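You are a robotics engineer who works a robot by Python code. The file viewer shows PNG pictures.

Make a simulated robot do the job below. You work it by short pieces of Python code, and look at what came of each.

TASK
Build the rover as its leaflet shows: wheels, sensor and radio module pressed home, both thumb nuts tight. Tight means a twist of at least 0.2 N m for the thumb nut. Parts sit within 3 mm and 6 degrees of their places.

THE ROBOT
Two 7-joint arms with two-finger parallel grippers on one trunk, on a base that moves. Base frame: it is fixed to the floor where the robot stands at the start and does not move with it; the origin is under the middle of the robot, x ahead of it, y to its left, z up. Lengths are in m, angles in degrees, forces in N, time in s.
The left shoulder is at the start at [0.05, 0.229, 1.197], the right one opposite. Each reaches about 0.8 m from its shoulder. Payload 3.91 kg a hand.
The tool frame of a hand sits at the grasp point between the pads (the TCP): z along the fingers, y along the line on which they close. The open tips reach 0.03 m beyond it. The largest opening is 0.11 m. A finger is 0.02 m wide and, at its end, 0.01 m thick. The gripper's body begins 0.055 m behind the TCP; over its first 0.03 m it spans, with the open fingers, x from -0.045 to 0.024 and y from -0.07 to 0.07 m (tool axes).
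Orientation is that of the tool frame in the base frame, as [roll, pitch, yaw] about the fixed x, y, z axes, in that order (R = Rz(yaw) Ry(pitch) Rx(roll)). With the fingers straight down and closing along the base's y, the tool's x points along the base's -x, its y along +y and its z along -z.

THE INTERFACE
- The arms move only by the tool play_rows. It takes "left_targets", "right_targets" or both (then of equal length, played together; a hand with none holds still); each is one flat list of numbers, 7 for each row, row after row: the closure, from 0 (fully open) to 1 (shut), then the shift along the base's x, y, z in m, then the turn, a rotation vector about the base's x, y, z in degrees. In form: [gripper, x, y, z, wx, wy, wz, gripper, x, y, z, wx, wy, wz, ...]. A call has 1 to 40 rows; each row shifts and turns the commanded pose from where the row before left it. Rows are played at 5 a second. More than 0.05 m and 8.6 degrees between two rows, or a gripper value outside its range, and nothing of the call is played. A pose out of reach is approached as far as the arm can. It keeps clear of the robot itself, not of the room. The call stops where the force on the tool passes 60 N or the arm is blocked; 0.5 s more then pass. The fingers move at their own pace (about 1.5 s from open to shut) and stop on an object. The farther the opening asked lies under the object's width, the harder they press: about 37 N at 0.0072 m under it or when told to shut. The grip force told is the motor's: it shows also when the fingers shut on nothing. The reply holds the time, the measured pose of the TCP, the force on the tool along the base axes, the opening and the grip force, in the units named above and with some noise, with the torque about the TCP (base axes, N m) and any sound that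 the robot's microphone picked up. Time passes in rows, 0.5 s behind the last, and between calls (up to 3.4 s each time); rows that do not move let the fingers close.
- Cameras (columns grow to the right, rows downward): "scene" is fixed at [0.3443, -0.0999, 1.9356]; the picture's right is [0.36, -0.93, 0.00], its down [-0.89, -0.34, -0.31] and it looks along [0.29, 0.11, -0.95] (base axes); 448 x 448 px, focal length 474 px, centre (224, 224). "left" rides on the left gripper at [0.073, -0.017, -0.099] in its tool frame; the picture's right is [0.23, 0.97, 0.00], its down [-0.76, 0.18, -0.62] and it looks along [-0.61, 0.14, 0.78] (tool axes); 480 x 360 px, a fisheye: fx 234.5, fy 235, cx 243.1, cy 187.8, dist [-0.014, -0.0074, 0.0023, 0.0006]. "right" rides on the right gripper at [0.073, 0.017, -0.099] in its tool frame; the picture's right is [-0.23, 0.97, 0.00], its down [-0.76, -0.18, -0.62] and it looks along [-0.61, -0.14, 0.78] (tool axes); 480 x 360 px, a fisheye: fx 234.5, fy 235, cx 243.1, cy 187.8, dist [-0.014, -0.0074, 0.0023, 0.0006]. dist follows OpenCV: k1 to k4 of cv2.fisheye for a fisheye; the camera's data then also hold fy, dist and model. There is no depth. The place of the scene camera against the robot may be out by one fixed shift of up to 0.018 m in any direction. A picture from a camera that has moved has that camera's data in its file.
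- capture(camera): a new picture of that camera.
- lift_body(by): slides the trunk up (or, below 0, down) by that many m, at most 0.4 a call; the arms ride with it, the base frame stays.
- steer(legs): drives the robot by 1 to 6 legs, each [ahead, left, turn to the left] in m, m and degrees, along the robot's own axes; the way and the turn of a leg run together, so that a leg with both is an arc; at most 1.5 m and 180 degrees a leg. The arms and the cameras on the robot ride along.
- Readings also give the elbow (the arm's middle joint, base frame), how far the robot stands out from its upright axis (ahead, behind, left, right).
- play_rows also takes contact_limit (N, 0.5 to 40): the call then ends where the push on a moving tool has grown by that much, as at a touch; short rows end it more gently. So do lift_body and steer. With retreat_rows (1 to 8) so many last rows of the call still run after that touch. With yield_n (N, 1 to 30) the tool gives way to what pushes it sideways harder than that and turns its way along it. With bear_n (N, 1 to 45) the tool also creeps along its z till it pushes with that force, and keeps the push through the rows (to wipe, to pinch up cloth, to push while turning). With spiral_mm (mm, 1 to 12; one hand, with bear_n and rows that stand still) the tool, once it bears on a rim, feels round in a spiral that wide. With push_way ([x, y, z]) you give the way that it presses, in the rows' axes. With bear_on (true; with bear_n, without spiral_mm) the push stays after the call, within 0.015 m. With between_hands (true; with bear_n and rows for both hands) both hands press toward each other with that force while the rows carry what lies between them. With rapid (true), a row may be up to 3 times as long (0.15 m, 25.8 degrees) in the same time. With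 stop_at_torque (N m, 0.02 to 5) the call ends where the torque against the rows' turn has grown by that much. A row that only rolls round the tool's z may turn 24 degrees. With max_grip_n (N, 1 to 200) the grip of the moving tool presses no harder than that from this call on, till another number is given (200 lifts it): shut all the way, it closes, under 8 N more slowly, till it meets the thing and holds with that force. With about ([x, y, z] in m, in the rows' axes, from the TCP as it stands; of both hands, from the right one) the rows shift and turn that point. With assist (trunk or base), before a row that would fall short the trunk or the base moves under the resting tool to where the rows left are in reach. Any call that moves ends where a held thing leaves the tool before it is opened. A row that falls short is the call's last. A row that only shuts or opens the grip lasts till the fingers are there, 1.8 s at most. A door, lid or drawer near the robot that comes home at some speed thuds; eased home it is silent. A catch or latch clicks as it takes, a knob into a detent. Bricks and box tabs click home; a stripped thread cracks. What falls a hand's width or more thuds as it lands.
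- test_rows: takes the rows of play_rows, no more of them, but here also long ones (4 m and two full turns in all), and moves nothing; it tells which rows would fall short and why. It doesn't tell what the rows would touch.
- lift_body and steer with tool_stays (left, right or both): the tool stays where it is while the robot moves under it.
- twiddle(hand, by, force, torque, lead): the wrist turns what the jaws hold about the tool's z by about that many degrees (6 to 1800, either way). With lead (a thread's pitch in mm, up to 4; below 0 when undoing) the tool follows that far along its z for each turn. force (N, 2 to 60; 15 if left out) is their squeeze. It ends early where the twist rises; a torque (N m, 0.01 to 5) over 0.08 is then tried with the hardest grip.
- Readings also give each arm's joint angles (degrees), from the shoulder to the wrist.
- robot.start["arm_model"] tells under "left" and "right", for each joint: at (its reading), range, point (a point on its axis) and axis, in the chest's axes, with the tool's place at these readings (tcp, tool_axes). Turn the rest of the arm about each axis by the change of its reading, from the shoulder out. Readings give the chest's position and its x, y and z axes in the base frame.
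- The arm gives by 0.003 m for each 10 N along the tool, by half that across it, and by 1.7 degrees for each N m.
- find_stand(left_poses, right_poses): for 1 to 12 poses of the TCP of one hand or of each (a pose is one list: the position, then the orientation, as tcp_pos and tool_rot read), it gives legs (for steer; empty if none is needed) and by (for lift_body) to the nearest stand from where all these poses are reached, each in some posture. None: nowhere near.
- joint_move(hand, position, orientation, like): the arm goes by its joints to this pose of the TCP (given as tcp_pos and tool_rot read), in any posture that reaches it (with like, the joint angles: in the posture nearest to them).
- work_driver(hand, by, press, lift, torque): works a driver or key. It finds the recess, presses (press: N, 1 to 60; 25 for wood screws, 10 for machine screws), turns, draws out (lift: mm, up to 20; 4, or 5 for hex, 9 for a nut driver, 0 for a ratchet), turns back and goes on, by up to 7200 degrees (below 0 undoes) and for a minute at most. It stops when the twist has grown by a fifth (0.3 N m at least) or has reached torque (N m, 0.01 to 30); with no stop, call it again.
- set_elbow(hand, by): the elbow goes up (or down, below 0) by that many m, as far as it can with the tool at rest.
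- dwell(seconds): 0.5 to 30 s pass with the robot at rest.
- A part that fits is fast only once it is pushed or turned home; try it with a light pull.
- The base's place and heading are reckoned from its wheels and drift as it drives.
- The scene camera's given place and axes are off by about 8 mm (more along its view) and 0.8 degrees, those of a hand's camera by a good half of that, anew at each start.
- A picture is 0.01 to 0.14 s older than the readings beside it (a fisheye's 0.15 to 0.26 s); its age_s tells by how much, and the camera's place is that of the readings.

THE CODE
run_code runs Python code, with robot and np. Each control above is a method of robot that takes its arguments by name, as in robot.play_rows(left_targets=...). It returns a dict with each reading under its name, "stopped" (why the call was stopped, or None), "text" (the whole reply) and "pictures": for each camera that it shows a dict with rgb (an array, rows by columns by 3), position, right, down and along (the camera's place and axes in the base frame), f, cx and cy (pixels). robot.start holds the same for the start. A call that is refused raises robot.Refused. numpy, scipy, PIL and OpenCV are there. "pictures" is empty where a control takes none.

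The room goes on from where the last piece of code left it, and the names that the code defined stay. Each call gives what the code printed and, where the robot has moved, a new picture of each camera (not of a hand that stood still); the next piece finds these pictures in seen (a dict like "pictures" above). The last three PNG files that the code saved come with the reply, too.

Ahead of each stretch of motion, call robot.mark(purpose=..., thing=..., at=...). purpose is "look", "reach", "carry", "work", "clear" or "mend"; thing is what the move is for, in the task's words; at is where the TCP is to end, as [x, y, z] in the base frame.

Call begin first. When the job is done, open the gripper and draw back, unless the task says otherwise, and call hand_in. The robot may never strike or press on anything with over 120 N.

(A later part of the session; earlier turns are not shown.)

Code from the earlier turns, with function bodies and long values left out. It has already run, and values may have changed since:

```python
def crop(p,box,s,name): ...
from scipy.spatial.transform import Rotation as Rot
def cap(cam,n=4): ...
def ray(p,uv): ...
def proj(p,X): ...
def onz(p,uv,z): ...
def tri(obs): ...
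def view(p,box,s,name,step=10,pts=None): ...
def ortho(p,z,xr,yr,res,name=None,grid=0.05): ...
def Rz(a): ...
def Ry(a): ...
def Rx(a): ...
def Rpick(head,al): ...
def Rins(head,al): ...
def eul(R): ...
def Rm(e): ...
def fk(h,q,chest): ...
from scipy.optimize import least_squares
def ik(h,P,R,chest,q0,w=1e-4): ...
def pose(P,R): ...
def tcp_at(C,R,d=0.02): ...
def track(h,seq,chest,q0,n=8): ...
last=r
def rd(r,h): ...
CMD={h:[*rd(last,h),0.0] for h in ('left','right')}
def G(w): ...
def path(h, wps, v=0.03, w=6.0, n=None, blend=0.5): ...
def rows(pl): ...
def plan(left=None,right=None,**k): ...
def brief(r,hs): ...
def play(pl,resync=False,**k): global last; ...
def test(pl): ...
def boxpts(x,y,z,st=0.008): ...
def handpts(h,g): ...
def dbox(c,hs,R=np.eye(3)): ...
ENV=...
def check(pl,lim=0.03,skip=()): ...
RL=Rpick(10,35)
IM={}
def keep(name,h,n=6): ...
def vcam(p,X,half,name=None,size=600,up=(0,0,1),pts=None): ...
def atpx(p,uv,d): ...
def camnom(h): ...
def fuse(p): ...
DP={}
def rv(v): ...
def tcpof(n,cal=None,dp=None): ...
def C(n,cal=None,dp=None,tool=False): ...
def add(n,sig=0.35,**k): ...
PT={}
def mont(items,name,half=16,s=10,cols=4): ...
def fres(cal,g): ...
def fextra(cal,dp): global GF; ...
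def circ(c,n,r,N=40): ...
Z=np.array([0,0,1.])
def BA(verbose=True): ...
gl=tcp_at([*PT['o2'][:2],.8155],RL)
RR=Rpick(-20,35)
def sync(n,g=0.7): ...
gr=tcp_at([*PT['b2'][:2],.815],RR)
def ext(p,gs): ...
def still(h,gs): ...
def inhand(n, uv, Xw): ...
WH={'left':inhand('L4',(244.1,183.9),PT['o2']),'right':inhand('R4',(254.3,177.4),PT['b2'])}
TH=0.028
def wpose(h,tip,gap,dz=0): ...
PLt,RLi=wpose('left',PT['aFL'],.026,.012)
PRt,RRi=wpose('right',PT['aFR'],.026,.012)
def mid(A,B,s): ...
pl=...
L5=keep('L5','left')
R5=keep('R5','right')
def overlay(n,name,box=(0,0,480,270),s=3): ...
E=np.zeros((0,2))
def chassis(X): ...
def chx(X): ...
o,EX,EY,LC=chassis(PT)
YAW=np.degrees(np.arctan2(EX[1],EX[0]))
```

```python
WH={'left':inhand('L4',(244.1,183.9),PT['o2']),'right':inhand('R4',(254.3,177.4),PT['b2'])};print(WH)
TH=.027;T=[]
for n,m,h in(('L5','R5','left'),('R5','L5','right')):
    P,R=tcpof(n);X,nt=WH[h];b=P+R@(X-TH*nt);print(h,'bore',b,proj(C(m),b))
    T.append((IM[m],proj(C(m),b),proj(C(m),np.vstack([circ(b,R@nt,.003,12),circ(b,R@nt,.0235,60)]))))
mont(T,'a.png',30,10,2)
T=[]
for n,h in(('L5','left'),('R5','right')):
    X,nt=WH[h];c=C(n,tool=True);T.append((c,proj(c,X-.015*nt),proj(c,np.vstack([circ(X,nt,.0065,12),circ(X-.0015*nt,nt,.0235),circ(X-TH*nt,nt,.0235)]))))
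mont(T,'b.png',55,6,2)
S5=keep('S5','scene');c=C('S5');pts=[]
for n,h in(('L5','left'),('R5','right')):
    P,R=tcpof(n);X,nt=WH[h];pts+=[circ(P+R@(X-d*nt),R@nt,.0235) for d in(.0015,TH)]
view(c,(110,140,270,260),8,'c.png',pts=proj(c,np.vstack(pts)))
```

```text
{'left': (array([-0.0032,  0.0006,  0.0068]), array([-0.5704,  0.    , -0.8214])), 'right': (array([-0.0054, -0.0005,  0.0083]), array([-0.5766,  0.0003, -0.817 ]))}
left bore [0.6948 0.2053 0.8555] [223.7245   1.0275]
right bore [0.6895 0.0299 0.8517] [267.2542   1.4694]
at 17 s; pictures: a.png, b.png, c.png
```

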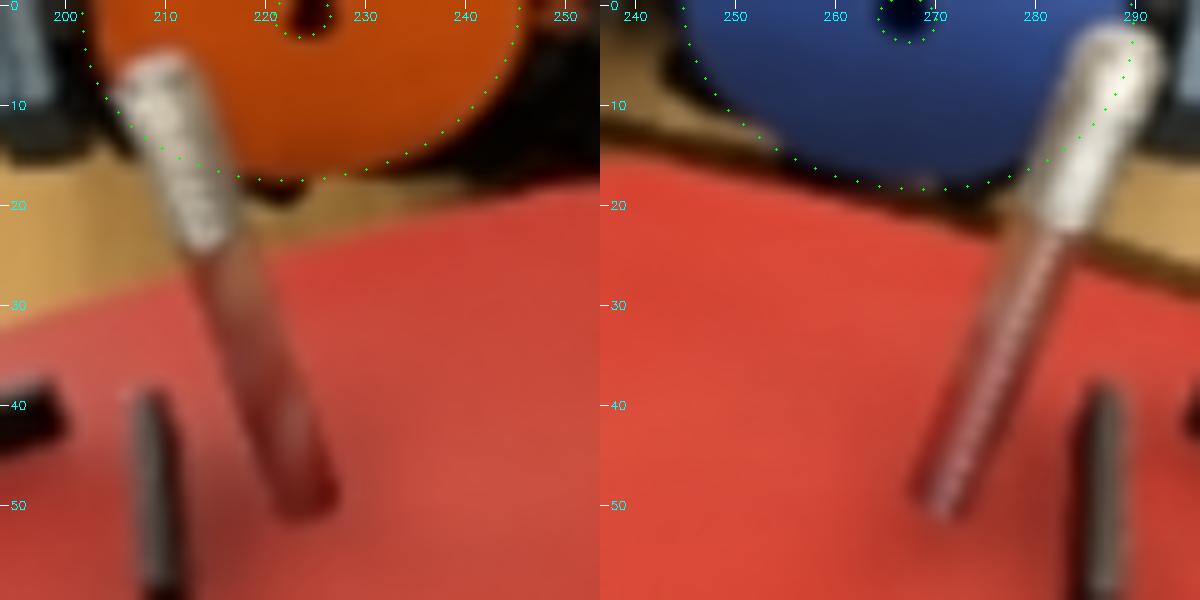

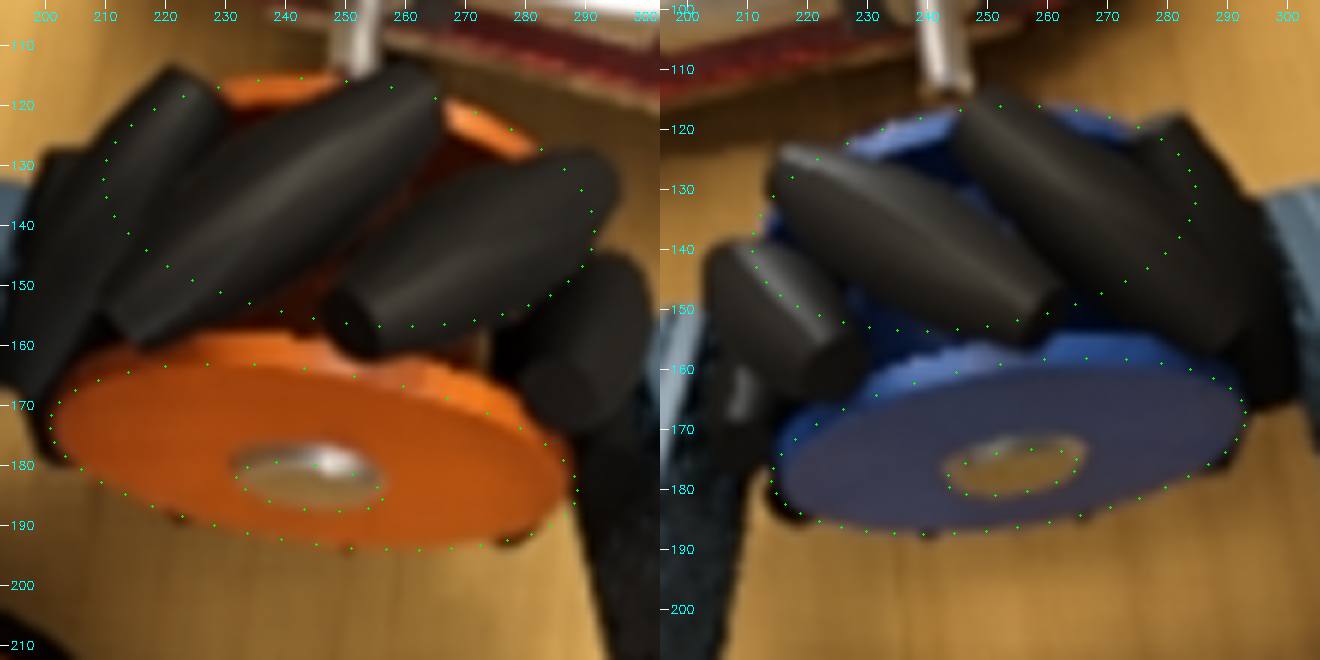

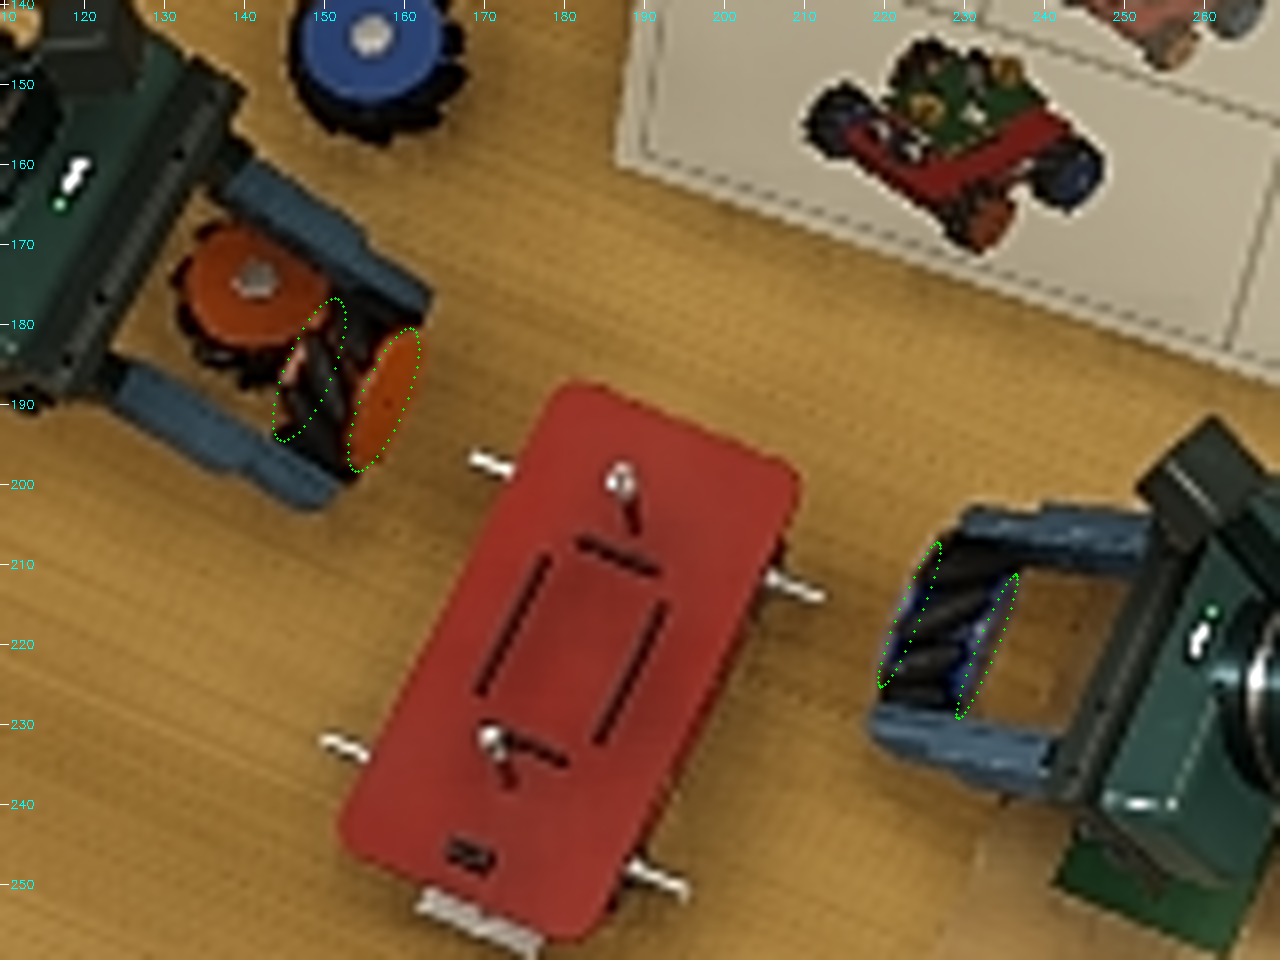

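```python
sync('L5',.85);sync('R5',.85)
WH['left'][0][1]=.0003;WH['right'][0][1]=-.0003
PLt,RLi=wpose('left',PT['aFL'],.003);PRt,RRi=wpose('right',PT['aFR'],.003)
pl=plan(left=[(PLt+EY*.008,RLi),(PLt,RLi)],right=[(PRt-EY*.008,RRi),(PRt,RRi)],v=.012)
robot.mark(purpose='carry',thing='wheels',at=PLt.tolist())
play(pl)
L6=keep('L6','left');R6=keep('R6','right')
def pm(n,keys,name,half=16,s=10):
    c=C(n);mont([(c,proj(c,PT[k])) for k in keys],name,half,s);print(n,{k:np.round(proj(c,PT[k]),1).tolist() for k in keys},'pose err',np.round((tcpof(n)[0]-IM[n]['cmd'][0])*1e3,1))
pm('L6',['cNL','aNL','studN','studF','baseN','baseF','sNL','sFL'],'a.png');pm('R6',['cNR','aNR','studN','studF','baseN','baseF','sock','lBL'],'b.png')
```

```text
sync L5 [-0.1 -0.1  2.1] [-0.05  0.03  0.03]
sync R5 [ 0.2 -0.3 -1.3] [-0.38 -0.22  0.18]
t 18.9 stopped: None chest [0.2524, 0.1837, 1.197]
left [0.6951, 0.2111, 0.8459] [179.7, -55.2, -91.9] F [-0.5, 0.1, -0.5] T [0.01, 0.01, 0.0] open 0.0575 36.9 q [52.3, 36.5, -80.5, 87.2, 113.8, -41.5, 108.9] elb [0.5095, 0.5865, 1.0414]
right [0.6883, 0.0244, 0.8478] [-179.9, -54.8, 87.7] F [-1.1, -0.4, -0.5] T [-0.02, -0.01, 0.02] open 0.0581 37.0 q [23.2, 44.3, -37.5, 90.8, -78.6, 64.4, -75.8] elb [0.4097, -0.2537, 0.9913]
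  > left joints allow a turn about the tool's z of: [280.0, -90.0]
  > right joints allow a turn about the tool's z of: [250.0, -90.0]
  err mm [ 0.6 -0.1 -0. ] deg [ 0.03  0.17 -0.13]
  err mm [ 0.4 -0.4 -0.8] deg [ 0.02  0.06 -0.2 ]
L6 {'cNL': [382.3, 153.8], 'aNL': [384.0, 170.3], 'studN': [415.9, 59.6], 'studF': [298.1, 0.1], 'baseN': [379.6, 93.5], 'baseF': [274.6, 53.4], 'sNL': [378.1, 56.5], 'sFL': [193.1, -1.0]} pose err [ 0.4 -0.3 -0.6]
R6 {'cNR': [119.5, 149.6], 'aNR': [118.2, 165.0], 'studN': [89.5, 59.3], 'studF': [205.4, 9.6], 'baseN': [122.0, 92.8], 'baseF': [223.6, 58.5], 'sock': [94.0, 98.8], 'lBL': [343.9, 34.5]} pose err [ 0.9 -0.2 -0.2]
at 19 s; pictures: scene, right, left, a.png, b.png
```

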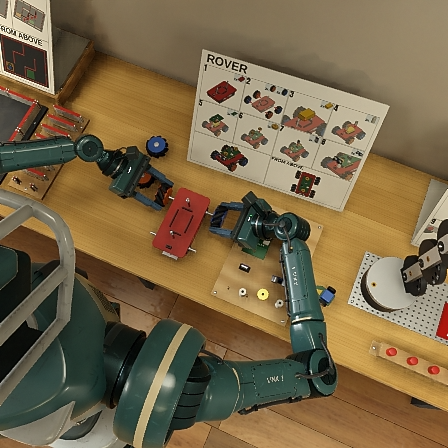

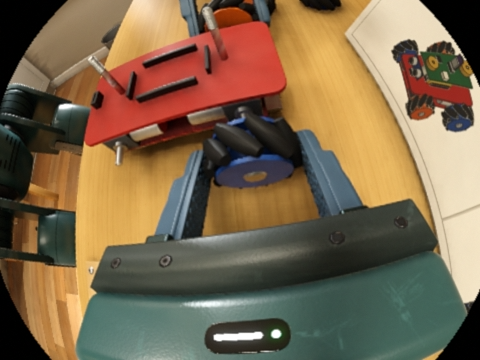

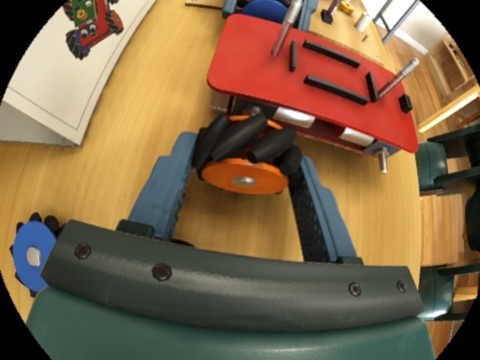

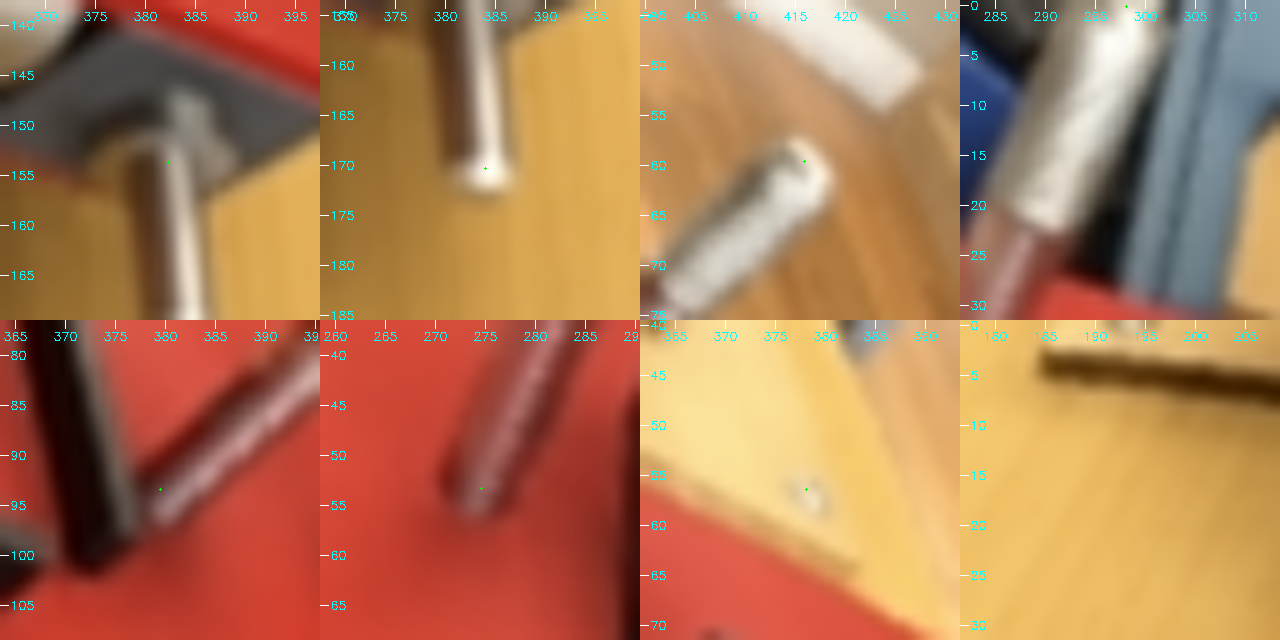

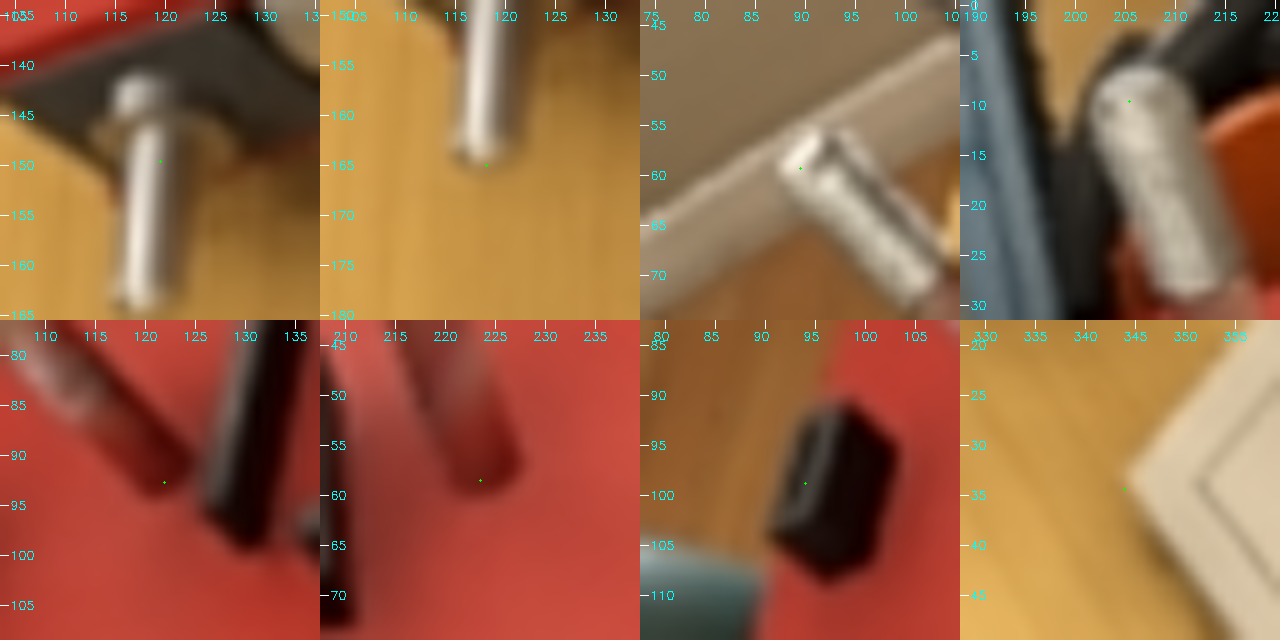

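```python
def gap(h,tip,P=None):
    s=1 if h=='left' else -1;P0,R=rd(last,h);P=P0 if P is None else P;b=P+R@(WH[h][0]-TH*WH[h][1]);e=b-tip
    print('bore rel tip (along chassis, outward, up) mm',np.round([e@EX*1e3,s*e@EY*1e3,e[2]*1e3],1))
robot.mark(purpose='work',thing='wheel',at=(PLt-EY*.0165).tolist())
r=play({'left':still('left',[1]*6)},resync=True,bear_n=25,spiral_mm=3,push_way=(-EY).tolist())
gap('left',PT['aFL']);L7=keep('L7','left');view(L7,(150,0,450,220),4,'a.png',20)
```

```text
t 22.7 stopped: stopped in row 6 (left hand): it sank and bears again, or is held from two sides; the commanded pose is now the measured one chest [0.2522, 0.1839, 1.197]
left [0.6963, 0.1777, 0.8453] [179.9, -54.7, -92.7] F [-0.8, 5.0, 0.4] T [0.04, -0.06, 0.0] open 0.0575 36.4 q [53.4, 31.8, -81.9, 85.6, 110.3, -40.2, 113.1] elb [0.5221, 0.5582, 1.0376]
  > left_mean force: [-0.62, 5.65, -0.44]
  > right_mean force: [-0.05, -1.51, -1.96]
  > left joints allow a turn about the tool's z of: [290.0, -90.0]
  > the left tool went since the first touch: [0.0, -0.0123, 0.0]
  > heard: snap
  > stopped in row 6 (left hand): it sank and bears again, or is held from two sides; the commanded pose is now the measured one
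bore rel tip (along chassis, outward, up) mm [  2.6 -30.3  -0.9]
at 23 s; pictures: scene, left, a.png
```

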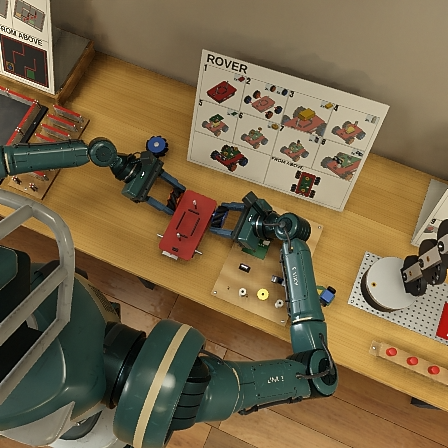

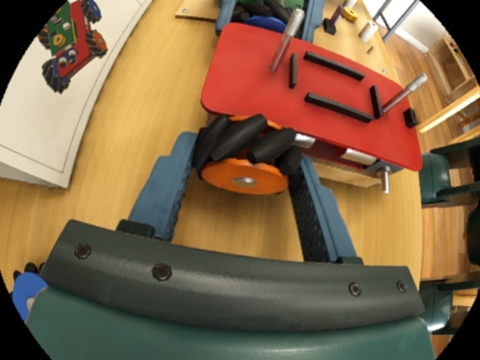

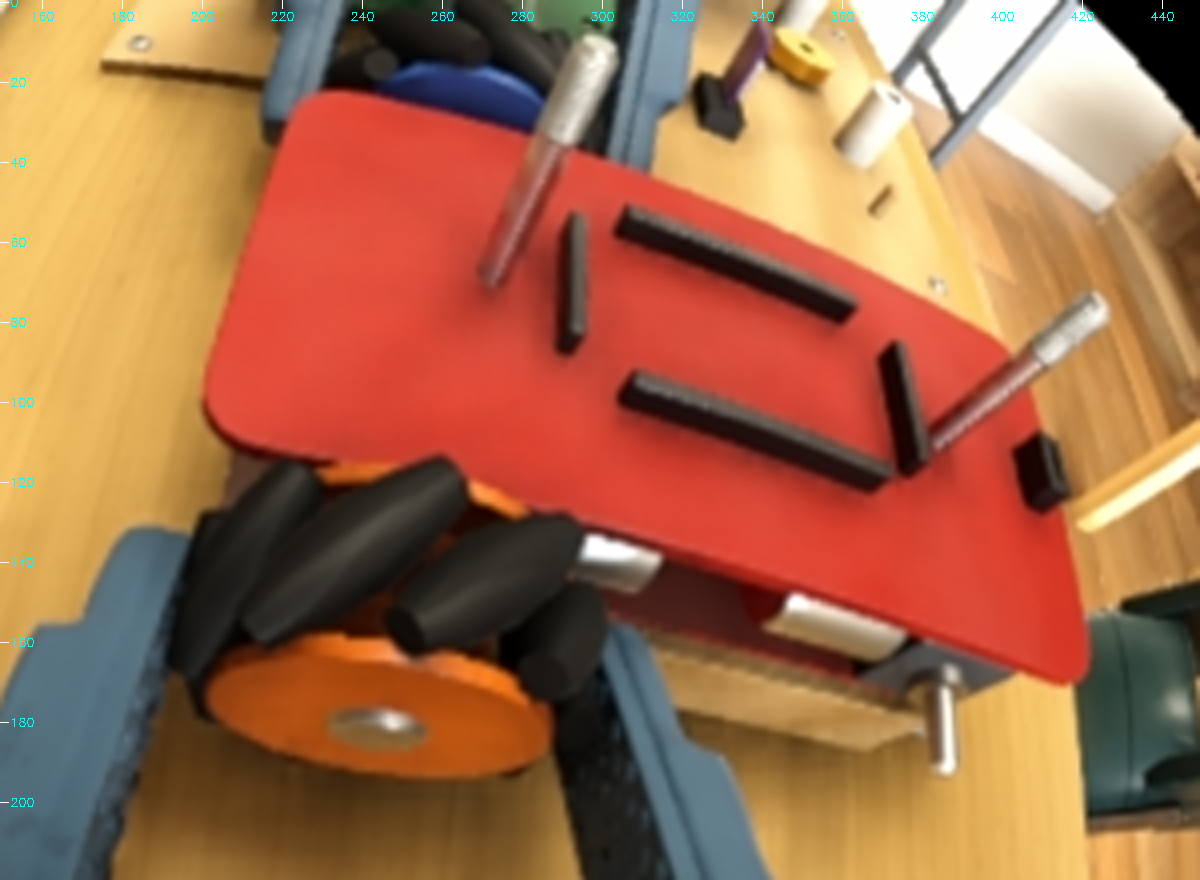

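```python
brief(last,['right'])
R7=keep('R7','right');S7=keep('S7','scene')
overlay('R7','a.png',(40,0,340,220),4);overlay('S7','b.png',(120,160,260,280),9)
view(IM['L7'],(280,110,430,210),8,'c.png')
```

```text
t 22.7 stopped: stopped in row 6 (left hand): it sank and bears again, or is held from two sides; the commanded pose is now the measured one chest [0.2522, 0.1839, 1.197]
right [0.6875, 0.0227, 0.8471] [-179.9, -54.5, 87.7] F [0.1, -0.6, -2.0] T [-0.03, -0.03, 0.05] open 0.0581 36.8 q [23.3, 44.4, -37.6, 90.8, -79.0, 64.4, -75.5] elb [0.4073, -0.2552, 0.9923]
  > left_mean force: [-0.62, 5.65, -0.44]
  > right_mean force: [-0.05, -1.51, -1.96]
  > left joints allow a turn about the tool's z of: [290.0, -90.0]
  > the left tool went since the first touch: [0.0, -0.0123, 0.0]
  > heard: snap
  > stopped in row 6 (left hand): it sank and bears again, or is held from two sides; the commanded pose is now the measured one
R7 {'aNR': (118.0, 162.9), 'aFR': (246.2, 130.6), 'stand': (127.8, 125.6), 'sock': (93.6, 96.9), 'studN': (89.1, 57.3), 'studF': (205.2, 7.1), 'aNL': (134.4, 58.0), 'aFL': (228.6, 26.3), 'cFL': (229.9, 33.8), 'cNL': (132.4, 66.4), 'baseF': (223.4, 56.0), 'baseN': (121.6, 90.6), 'cFR': (243.5, 113.7), 'cNR': (119.4, 147.5)}
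S7 {'aNR': (195.4, 250.5), 'aFR': (212.3, 214.3), 'stand': (170.0, 252.8), 'sock': (168.0, 246.3), 'studN': (171.1, 231.6), 'studF': (187.3, 198.6), 'o1': (141.8, 174.6), 'sFL': (254.9, 201.1), 'hN': (253.8, 250.3), 'aNL': (150.6, 231.7), 'aFL': (168.4, 196.4), 'cFL': (173.2, 198.4), 'cNL': (155.5, 233.8), 'baseF': (188.7, 205.5), 'baseN': (173.2, 237.3), 'cFR': (207.3, 212.3), 'cNR': (190.3, 248.4)}
at 23 s; pictures: a.png, b.png, c.png
```

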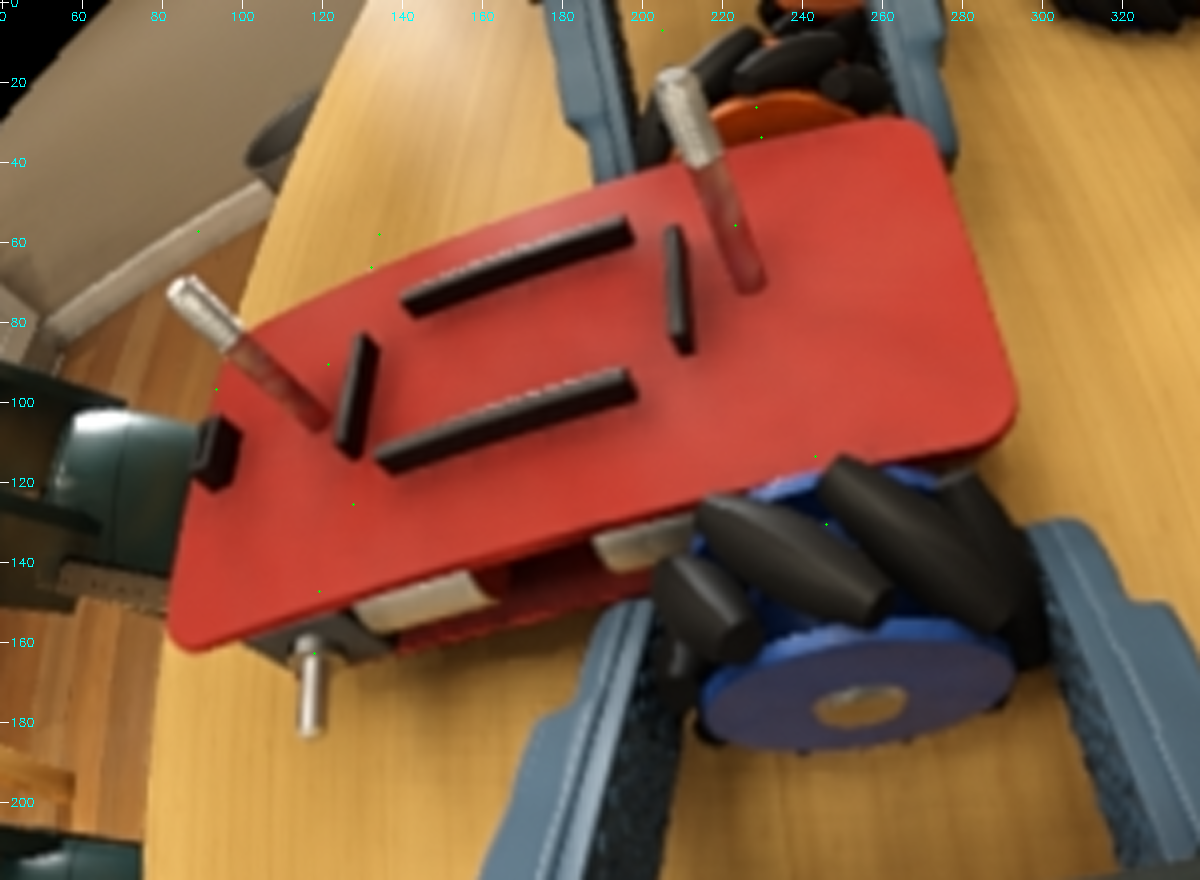

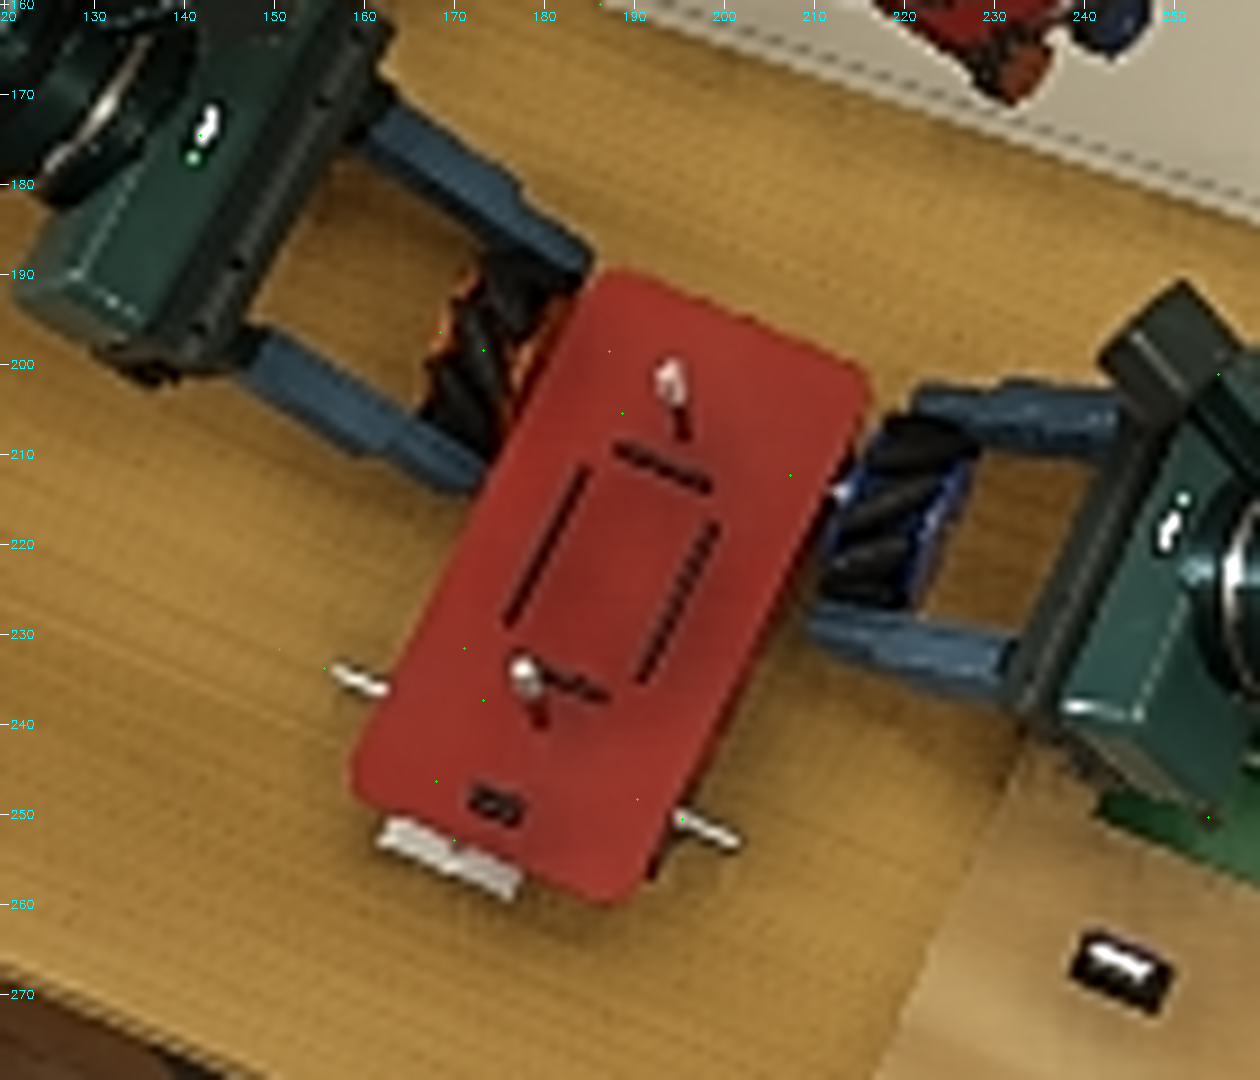

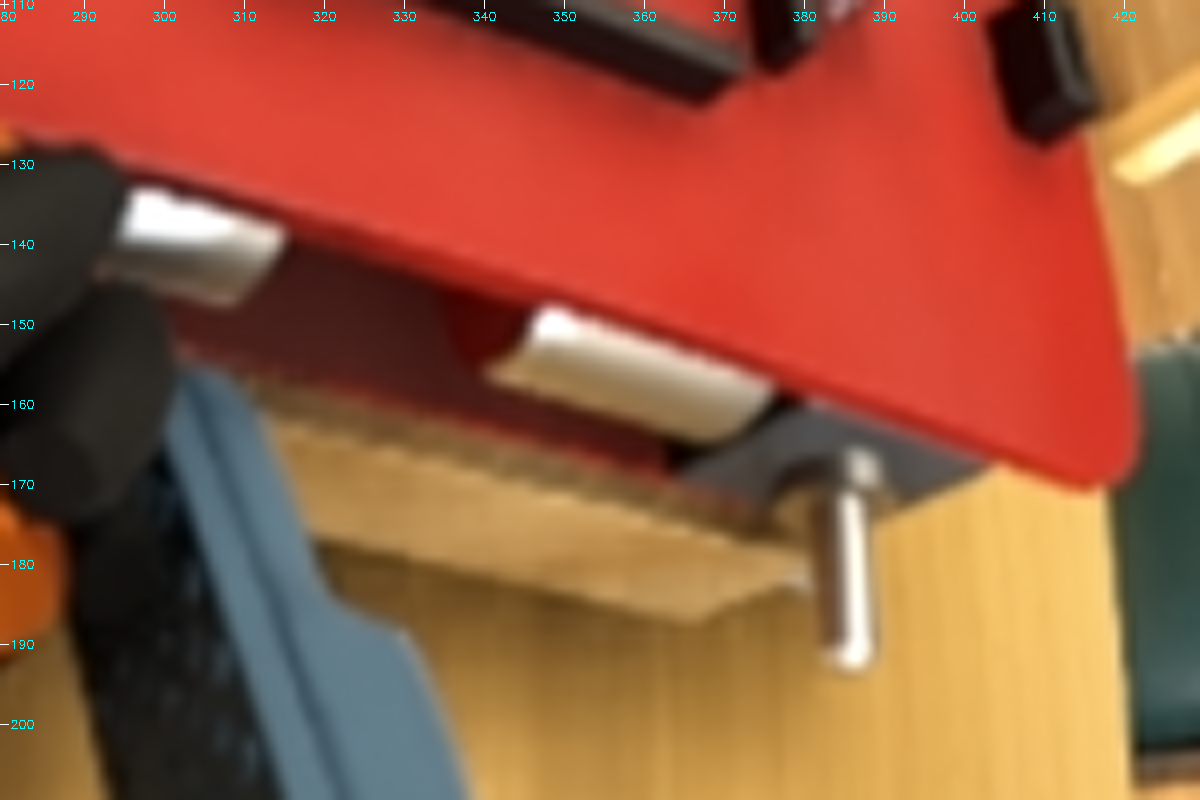

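```python
O0,EX0,EY0,LC=chassis(PT);O0=np.r_[O0[:2],0];YAW0=YAW
CK=['aNR','aFR','aNL','aFL','cNR','cFR','cNL','cFL','studN','studF','baseN','baseF','sock']
CH={k:LC[k].copy() for k in CK};PT0={k:v.copy() for k,v in PT.items()}
CP=np.array([O0[0],O0[1],YAW])
def chw(k,cp=None):
    cp=CP if cp is None else cp;v=CH[k] if isinstance(k,str) else np.array(k,float)
    return v@Rz(cp[2]).T+[cp[0],cp[1],0]
def fitch(obs):
    global CP,EX,EY,YAW
    cs={n:C(n) for n in obs}
    f=lambda x:np.concatenate([proj(cs[n],chw(k,x))-uv for n,o in obs.items() for k,uv in o.items()])
    s=least_squares(f,CP,x_scale=[.001,.001,1]);CP=s.x;YAW=CP[2];EX=Rz(YAW)[:,0];EY=Rz(YAW)[:,1];print('chassis',CP,'res',np.round(s.fun,1))
fitch({'L7':dict(studF=(299.3,11),baseF=(272,68.5),studN=(423.3,74.5),aNL=(385,191)),'R7':dict(studF=(207.5,19.5),baseF=(226.5,70),studN=(85,71.5),aNR=(116.8,182))})
d=O0[:2]-CP[:2];print(d)
dv=np.r_[d,0]*[0,1,0]
CMD['right'][0],CMD['right'][1]=CMD['right'][0],CMD['right'][1]
pl=plan(left=[(CMD['left'][0]+dv,None)],right=[(CMD['right'][0]+dv,None)],v=.004)
pl={h:ext(p,[1]*4) for h,p in pl.items()}
robot.mark(purpose='work',thing='wheels',at=(CMD['left'][0]+dv).tolist())
r=play(pl,resync=True,bear_n=30,between_hands=True,about=((CMD['left'][0]-CMD['right'][0])/2).tolist())
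gap('left',PT0['aFL']);gap('right',PT0['aFR'])
```

```text
chassis [ 0.6415  0.1034 -2.5309] res [-0.6  0.4  0.8 -0.6  0.9  0.7  0.8  0.5  0.7 -0.1  0.8  0.6 -0.5  0.2  0.9  0.4]
[-0.0008  0.0164]
t 25.0 stopped: None chest [0.2521, 0.1835, 1.197]
left [0.6969, 0.1906, 0.8466] [-179.8, -54.2, -92.7] F [0.5, 28.4, 2.6] T [0.01, -0.07, -0.19] open 0.0575 36.4 q [53.2, 33.3, -81.2, 86.0, 110.6, -41.0, 112.3] elb [0.5189, 0.5692, 1.0376]
right [0.6912, 0.0395, 0.8469] [-179.3, -53.2, 86.9] F [0.6, -30.8, 0.7] T [-0.2, 0.26, 0.06] open 0.0582 37.1 q [24.8, 43.0, -39.4, 91.7, -82.0, 63.5, -71.7] elb [0.4181, -0.2456, 0.988]
  > left_mean force: [-0.1, 28.79, 2.38]
  > right_mean force: [-0.17, -31.65, 1.33]
  > left joints allow a turn about the tool's z of: [290.0, -90.0]
  > right joints allow a turn about the tool's z of: [250.0, -100.0]
  > heard: snap
bore rel tip (along chassis, outward, up) mm [  3.  -17.3   0.1]
bore rel tip (along chassis, outward, up) mm [  2.8 -11.5  -2.6]
at 25 s; pictures: scene, right, left
```

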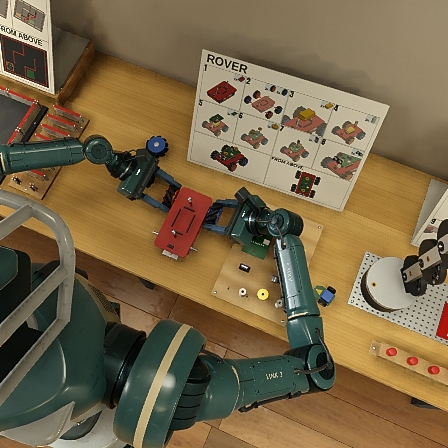

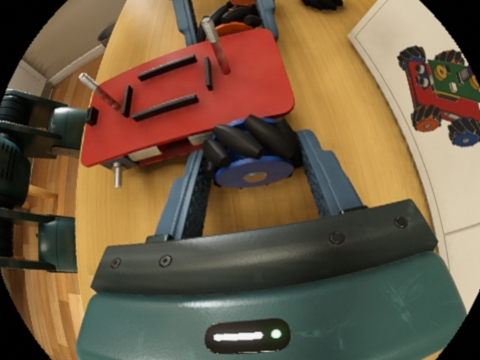

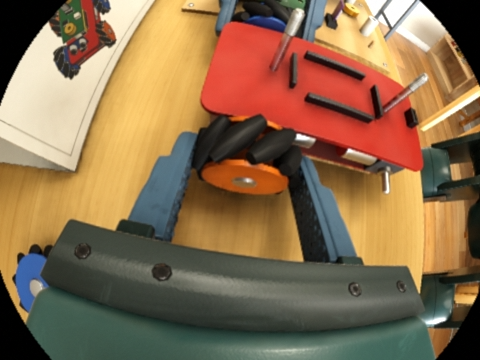

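```python
pl=plan(left=[(CMD['left'][0]+EY*.004,None)],right=[(CMD['right'][0]+EY*.001,None)],n=3)
pl={h:ext(p,[1]*3) for h,p in pl.items()}
robot.mark(purpose='work',thing='wheels',at=pl['left'][0][-1].tolist())
r=play(pl,resync=True)
gap('left',PT0['aFL']);gap('right',PT0['aFR'])
```

```text
t 26.3 stopped: None chest [0.2521, 0.1836, 1.197]
left [0.6976, 0.1935, 0.8466] [-179.7, -54.2, -92.7] F [0.6, 27.1, 1.8] T [0.03, -0.09, -0.16] open 0.0575 37.0 q [53.1, 33.7, -81.1, 86.1, 110.7, -41.2, 112.0] elb [0.5195, 0.5673, 1.0366]
right [0.6912, 0.0414, 0.8477] [-179.3, -53.3, 86.7] F [0.3, -28.9, 1.0] T [-0.24, 0.24, 0.09] open 0.0582 37.2 q [24.9, 42.7, -39.5, 91.8, -82.3, 63.3, -71.4] elb [0.4172, -0.2441, 0.9885]
  > left_mean force: [-0.03, 26.0, 1.72]
  > right_mean force: [0.25, -28.53, 1.05]
  > left joints allow a turn about the tool's z of: [280.0, -90.0]
  > right joints allow a turn about the tool's z of: [250.0, -100.0]
bore rel tip (along chassis, outward, up) mm [  3.6 -14.4   0.1]
bore rel tip (along chassis, outward, up) mm [  2.9 -13.4  -1.7]
at 26 s; pictures: scene
```

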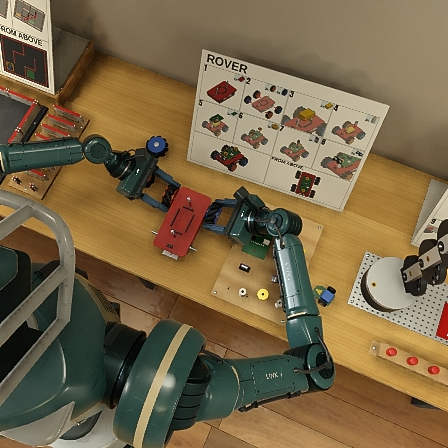

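```python
pl=plan(left=[(CMD['left'][0]+EY*.0085,None)],right=[(CMD['right'][0]-EY*.0075,None)],n=4)
pl={h:ext(p,[1]*3) for h,p in pl.items()}
r=play(pl,resync=True)
gap('left',PT0['aFL']);gap('right',PT0['aFR'])
```

```text
t 27.8 stopped: None chest [0.2525, 0.1837, 1.197]
left [0.6962, 0.1948, 0.8451] [-179.6, -54.3, -92.9] F [0.4, 9.7, 0.0] T [0.19, -0.15, -0.07] open 0.0575 36.8 q [52.9, 34.1, -80.9, 86.6, 110.7, -41.2, 111.9] elb [0.5132, 0.5736, 1.0392]
right [0.6885, 0.0428, 0.8497] [-179.2, -53.7, 86.8] F [0.3, -9.6, -1.8] T [-0.26, 0.2, -0.09] open 0.0582 36.6 q [24.4, 42.8, -39.5, 92.2, -81.9, 62.9, -71.6] elb [0.4156, -0.246, 0.9887]
  > left_mean force: [-0.23, 9.64, 0.9]
  > right_mean force: [1.3, -9.92, -1.47]
  > left joints allow a turn about the tool's z of: [280.0, -90.0]
  > right joints allow a turn about the tool's z of: [250.0, -100.0]
bore rel tip (along chassis, outward, up) mm [  2.1 -13.2  -1.3]
bore rel tip (along chassis, outward, up) mm [ -0.  -14.8   0.5]
at 28 s; pictures: scene
```

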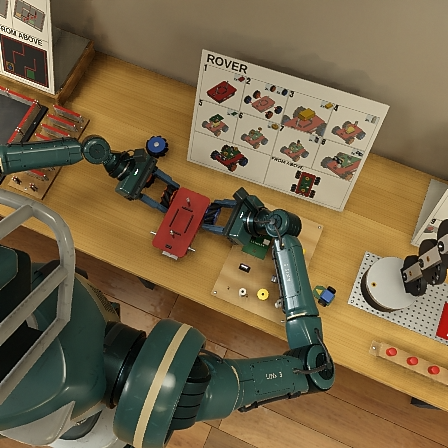

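```python
pl=plan(left=[(CMD['left'][0]+EY*.006,None)],right=[(CMD['right'][0]-EY*.0065,None)],n=3)
pl={h:ext(p,[1]*3) for h,p in pl.items()}
r=play(pl,resync=True)
gap('left',PT0['aFL']);gap('right',PT0['aFR'])
```

```text
t 29.1 stopped: None chest [0.2525, 0.1836, 1.197]
left [0.6933, 0.1953, 0.845] [-179.7, -54.5, -92.7] F [-0.5, -3.4, -1.6] T [0.19, -0.2, 0.15] open 0.0575 36.2 q [52.6, 34.3, -80.8, 86.9, 110.8, -41.0, 111.8] elb [0.5173, 0.5746, 1.0391]
right [0.6877, 0.0426, 0.8476] [-179.2, -54.4, 86.8] F [0.3, 2.8, 0.9] T [-0.11, 0.25, -0.12] open 0.0582 36.6 q [24.2, 42.7, -39.3, 91.9, -81.2, 63.0, -72.4] elb [0.4134, -0.2471, 0.9888]
  > left_mean force: [0.03, -3.26, -1.85]
  > right_mean force: [0.96, 2.05, 0.47]
  > left joints allow a turn about the tool's z of: [280.0, -90.0]
  > right joints allow a turn about the tool's z of: [250.0, -100.0]
bore rel tip (along chassis, outward, up) mm [ -0.7 -12.8  -1.3]
bore rel tip (along chassis, outward, up) mm [ -0.8 -14.7  -1.2]
at 29 s; pictures: scene
```

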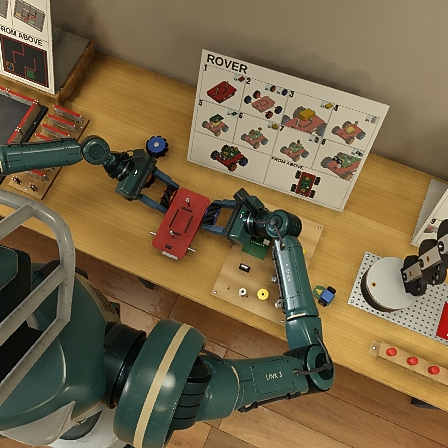

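```python
ENV['table']=dbox([.77,0,.7797],[.28,1.5,.02])
def envch():
    ENV['chassis']=dbox(chw([0,0,.828]),[.083,.043,.028],Rz(YAW));ENV['studs']=dbox(chw([0,0,.877]),[.047,.003,.022],Rz(YAW))
    for k,(a,b) in WHEELS.items(): ENV[k]=dbox(chw([a*.05,b*.06,.8395]),[.03,.0135,.03],Rz(YAW))
WHEELS={'wFL':(1,1),'wFR':(1,-1)};envch()
print(tri([(C('R1'),(349,120.7)),(C('L1'),(54.5,66.8)),(C('S0'),(245,264.8))]))
ENV['radio']=dbox([.594,-.058,.825],[.006,.011,.025]);ENV['board']=dbox([.69,-.068,.813],[.056,.029,.014]);ENV['tray']=dbox([.62,-.128,.815],[.09,.058,.022])
CMD['left'][0]=CMD['left'][0]+EY*.0015;CMD['right'][0]=CMD['right'][0]-EY*.001
RL=Rpick(0,35);RR=Rpick(-4,45)
gl=tcp_at([*PT['b1'][:2],.8165],RL);gr=tcp_at([*PT['o1'][:2],.8168],RR)
def back(h,d): return CMD[h][0]-CMD[h][1][:,2]*d
Al,Ar=CMD['left'][1],CMD['right'][1]
for h in CMD: CMD[h][2]=G(.08)
pl=plan(left=[(back('left',.05),Al),([.74,.38,.94],mid(Al,RL,.5)),([.79,.43,.92],RL)],
 right=[(back('right',.05),Ar),([.69,.03,.95],mid(Ar,RR,.2)),([.70,.16,.97],mid(Ar,RR,.7)),(gr+[-.005,-.005,.09],RR),(gr+[-.004,0,.03],RR)],w=7)
def pre(p,gs):
    Ps,Rs,g=p;n=len(gs)
    return np.r_[[Ps[0]]*n,Ps],np.r_[[Rs[0]]*n,Rs],np.r_[g[0],gs,g[1:]]
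pl={h:pre(p,[G(.08)]*2) for h,p in pl.items()}
check(pl,0.025);test(pl)
```

```text
(array([ 0.5985, -0.06  ,  0.8424]), [array([-0.3, -0. ]), array([-0.1,  0.1]), array([-0.3, -0. ])])
left 28 rows; q [ 76.  54. -95. 106.  45. -59.  66.] e 0.0 elbow [0.4927 0.6532 1.1475] {'finger-table': (0.0196, 2), 'finger-chassis': (0.0223, 0), 'finger-wFL': (0.0078, 3)}
right 28 rows; q [  63.   -2. -101.   87. -161.   89.  -78.] e 0.0 elbow [ 0.5774 -0.0162  1.0553] {'finger-table': (0.0219, 2), 'finger-chassis': (-0.0136, 0), 'finger-wFR': (0.0087, 3), 'motor-board': (0.018, 0), 'finger-studs': (0.0184, 15)}
every row is in reach
at 29 s; pictures: scene
```

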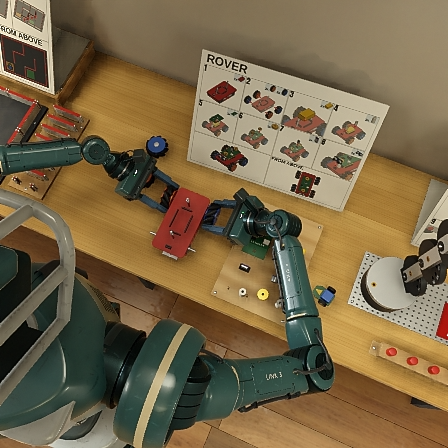

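```python
CP[1]=.12;envch()
robot.mark(purpose='reach',thing='wheels',at=pl['right'][0][-1].tolist())
play(pl)
L8=keep('L8','left');R8=keep('R8','right');S8=keep('S8','scene')
overlay('R8','a.png');overlay('L8','b.png')
for n in('L8','R8'): print(n,tcpof(n)[0]-IM[n]['cmd'][0])
```

```text
t 36.4 stopped: None chest [0.2523, 0.1837, 1.1973]
left [0.7918, 0.4309, 0.9212] [179.8, 34.7, -179.8] F [0.4, -0.1, 0.6] T [-0.02, 0.01, -0.01] open 0.0801 0.0 q [76.7, 53.6, -95.1, 105.5, 45.7, -59.2, 66.1] elb [0.4955, 0.6502, 1.1494]
right [0.7101, 0.2715, 0.8611] [-179.3, 44.7, 176.5] F [-0.9, 0.4, 0.4] T [0.02, 0.01, -0.05] open 0.0799 0.1 q [75.5, -5.4, -113.3, 87.0, -148.1, 83.0, -66.4] elb [0.597, 0.0048, 1.1118]
  > left joints allow a turn about the tool's z of: [260.0, -180.0]
  > right joints allow a turn about the tool's z of: [250.0, -120.0]
  err mm [1.8 0.9 1.2] deg [0.16 0.3  0.31]
  err mm [0.7 2.4 0.2] deg [-0.48  0.33  0.01]
R8 {'aFR': (28.9, 195.8), 'studF': (58.0, 260.7), 'o1': (246.8, 131.5), 'b1': (268.4, 159.8), 'o2': (381.8, 146.2), 'sFR': (14.4, 200.7), 'hF': (22.2, 197.4), 'sFL': (54.3, 185.0), 'aFL': (104.4, 169.4), 'b2': (37.9, 218.3), 'lBR': (30.8, 202.8), 'lBL': (188.4, 154.2), 'cFL': (91.7, 173.5), 'baseF': (52.1, 202.0), 'cFR': (34.2, 193.8)}
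L8 {'b1': (77.1, 63.1), 'o2': (219.7, 98.3), 'lBL': (31.5, 48.7)}
L8 [0.002  0.0005 0.001 ]
R8 [0.0003 0.0015 0.    ]
at 36 s; pictures: scene, right, left, a.png, b.png
```

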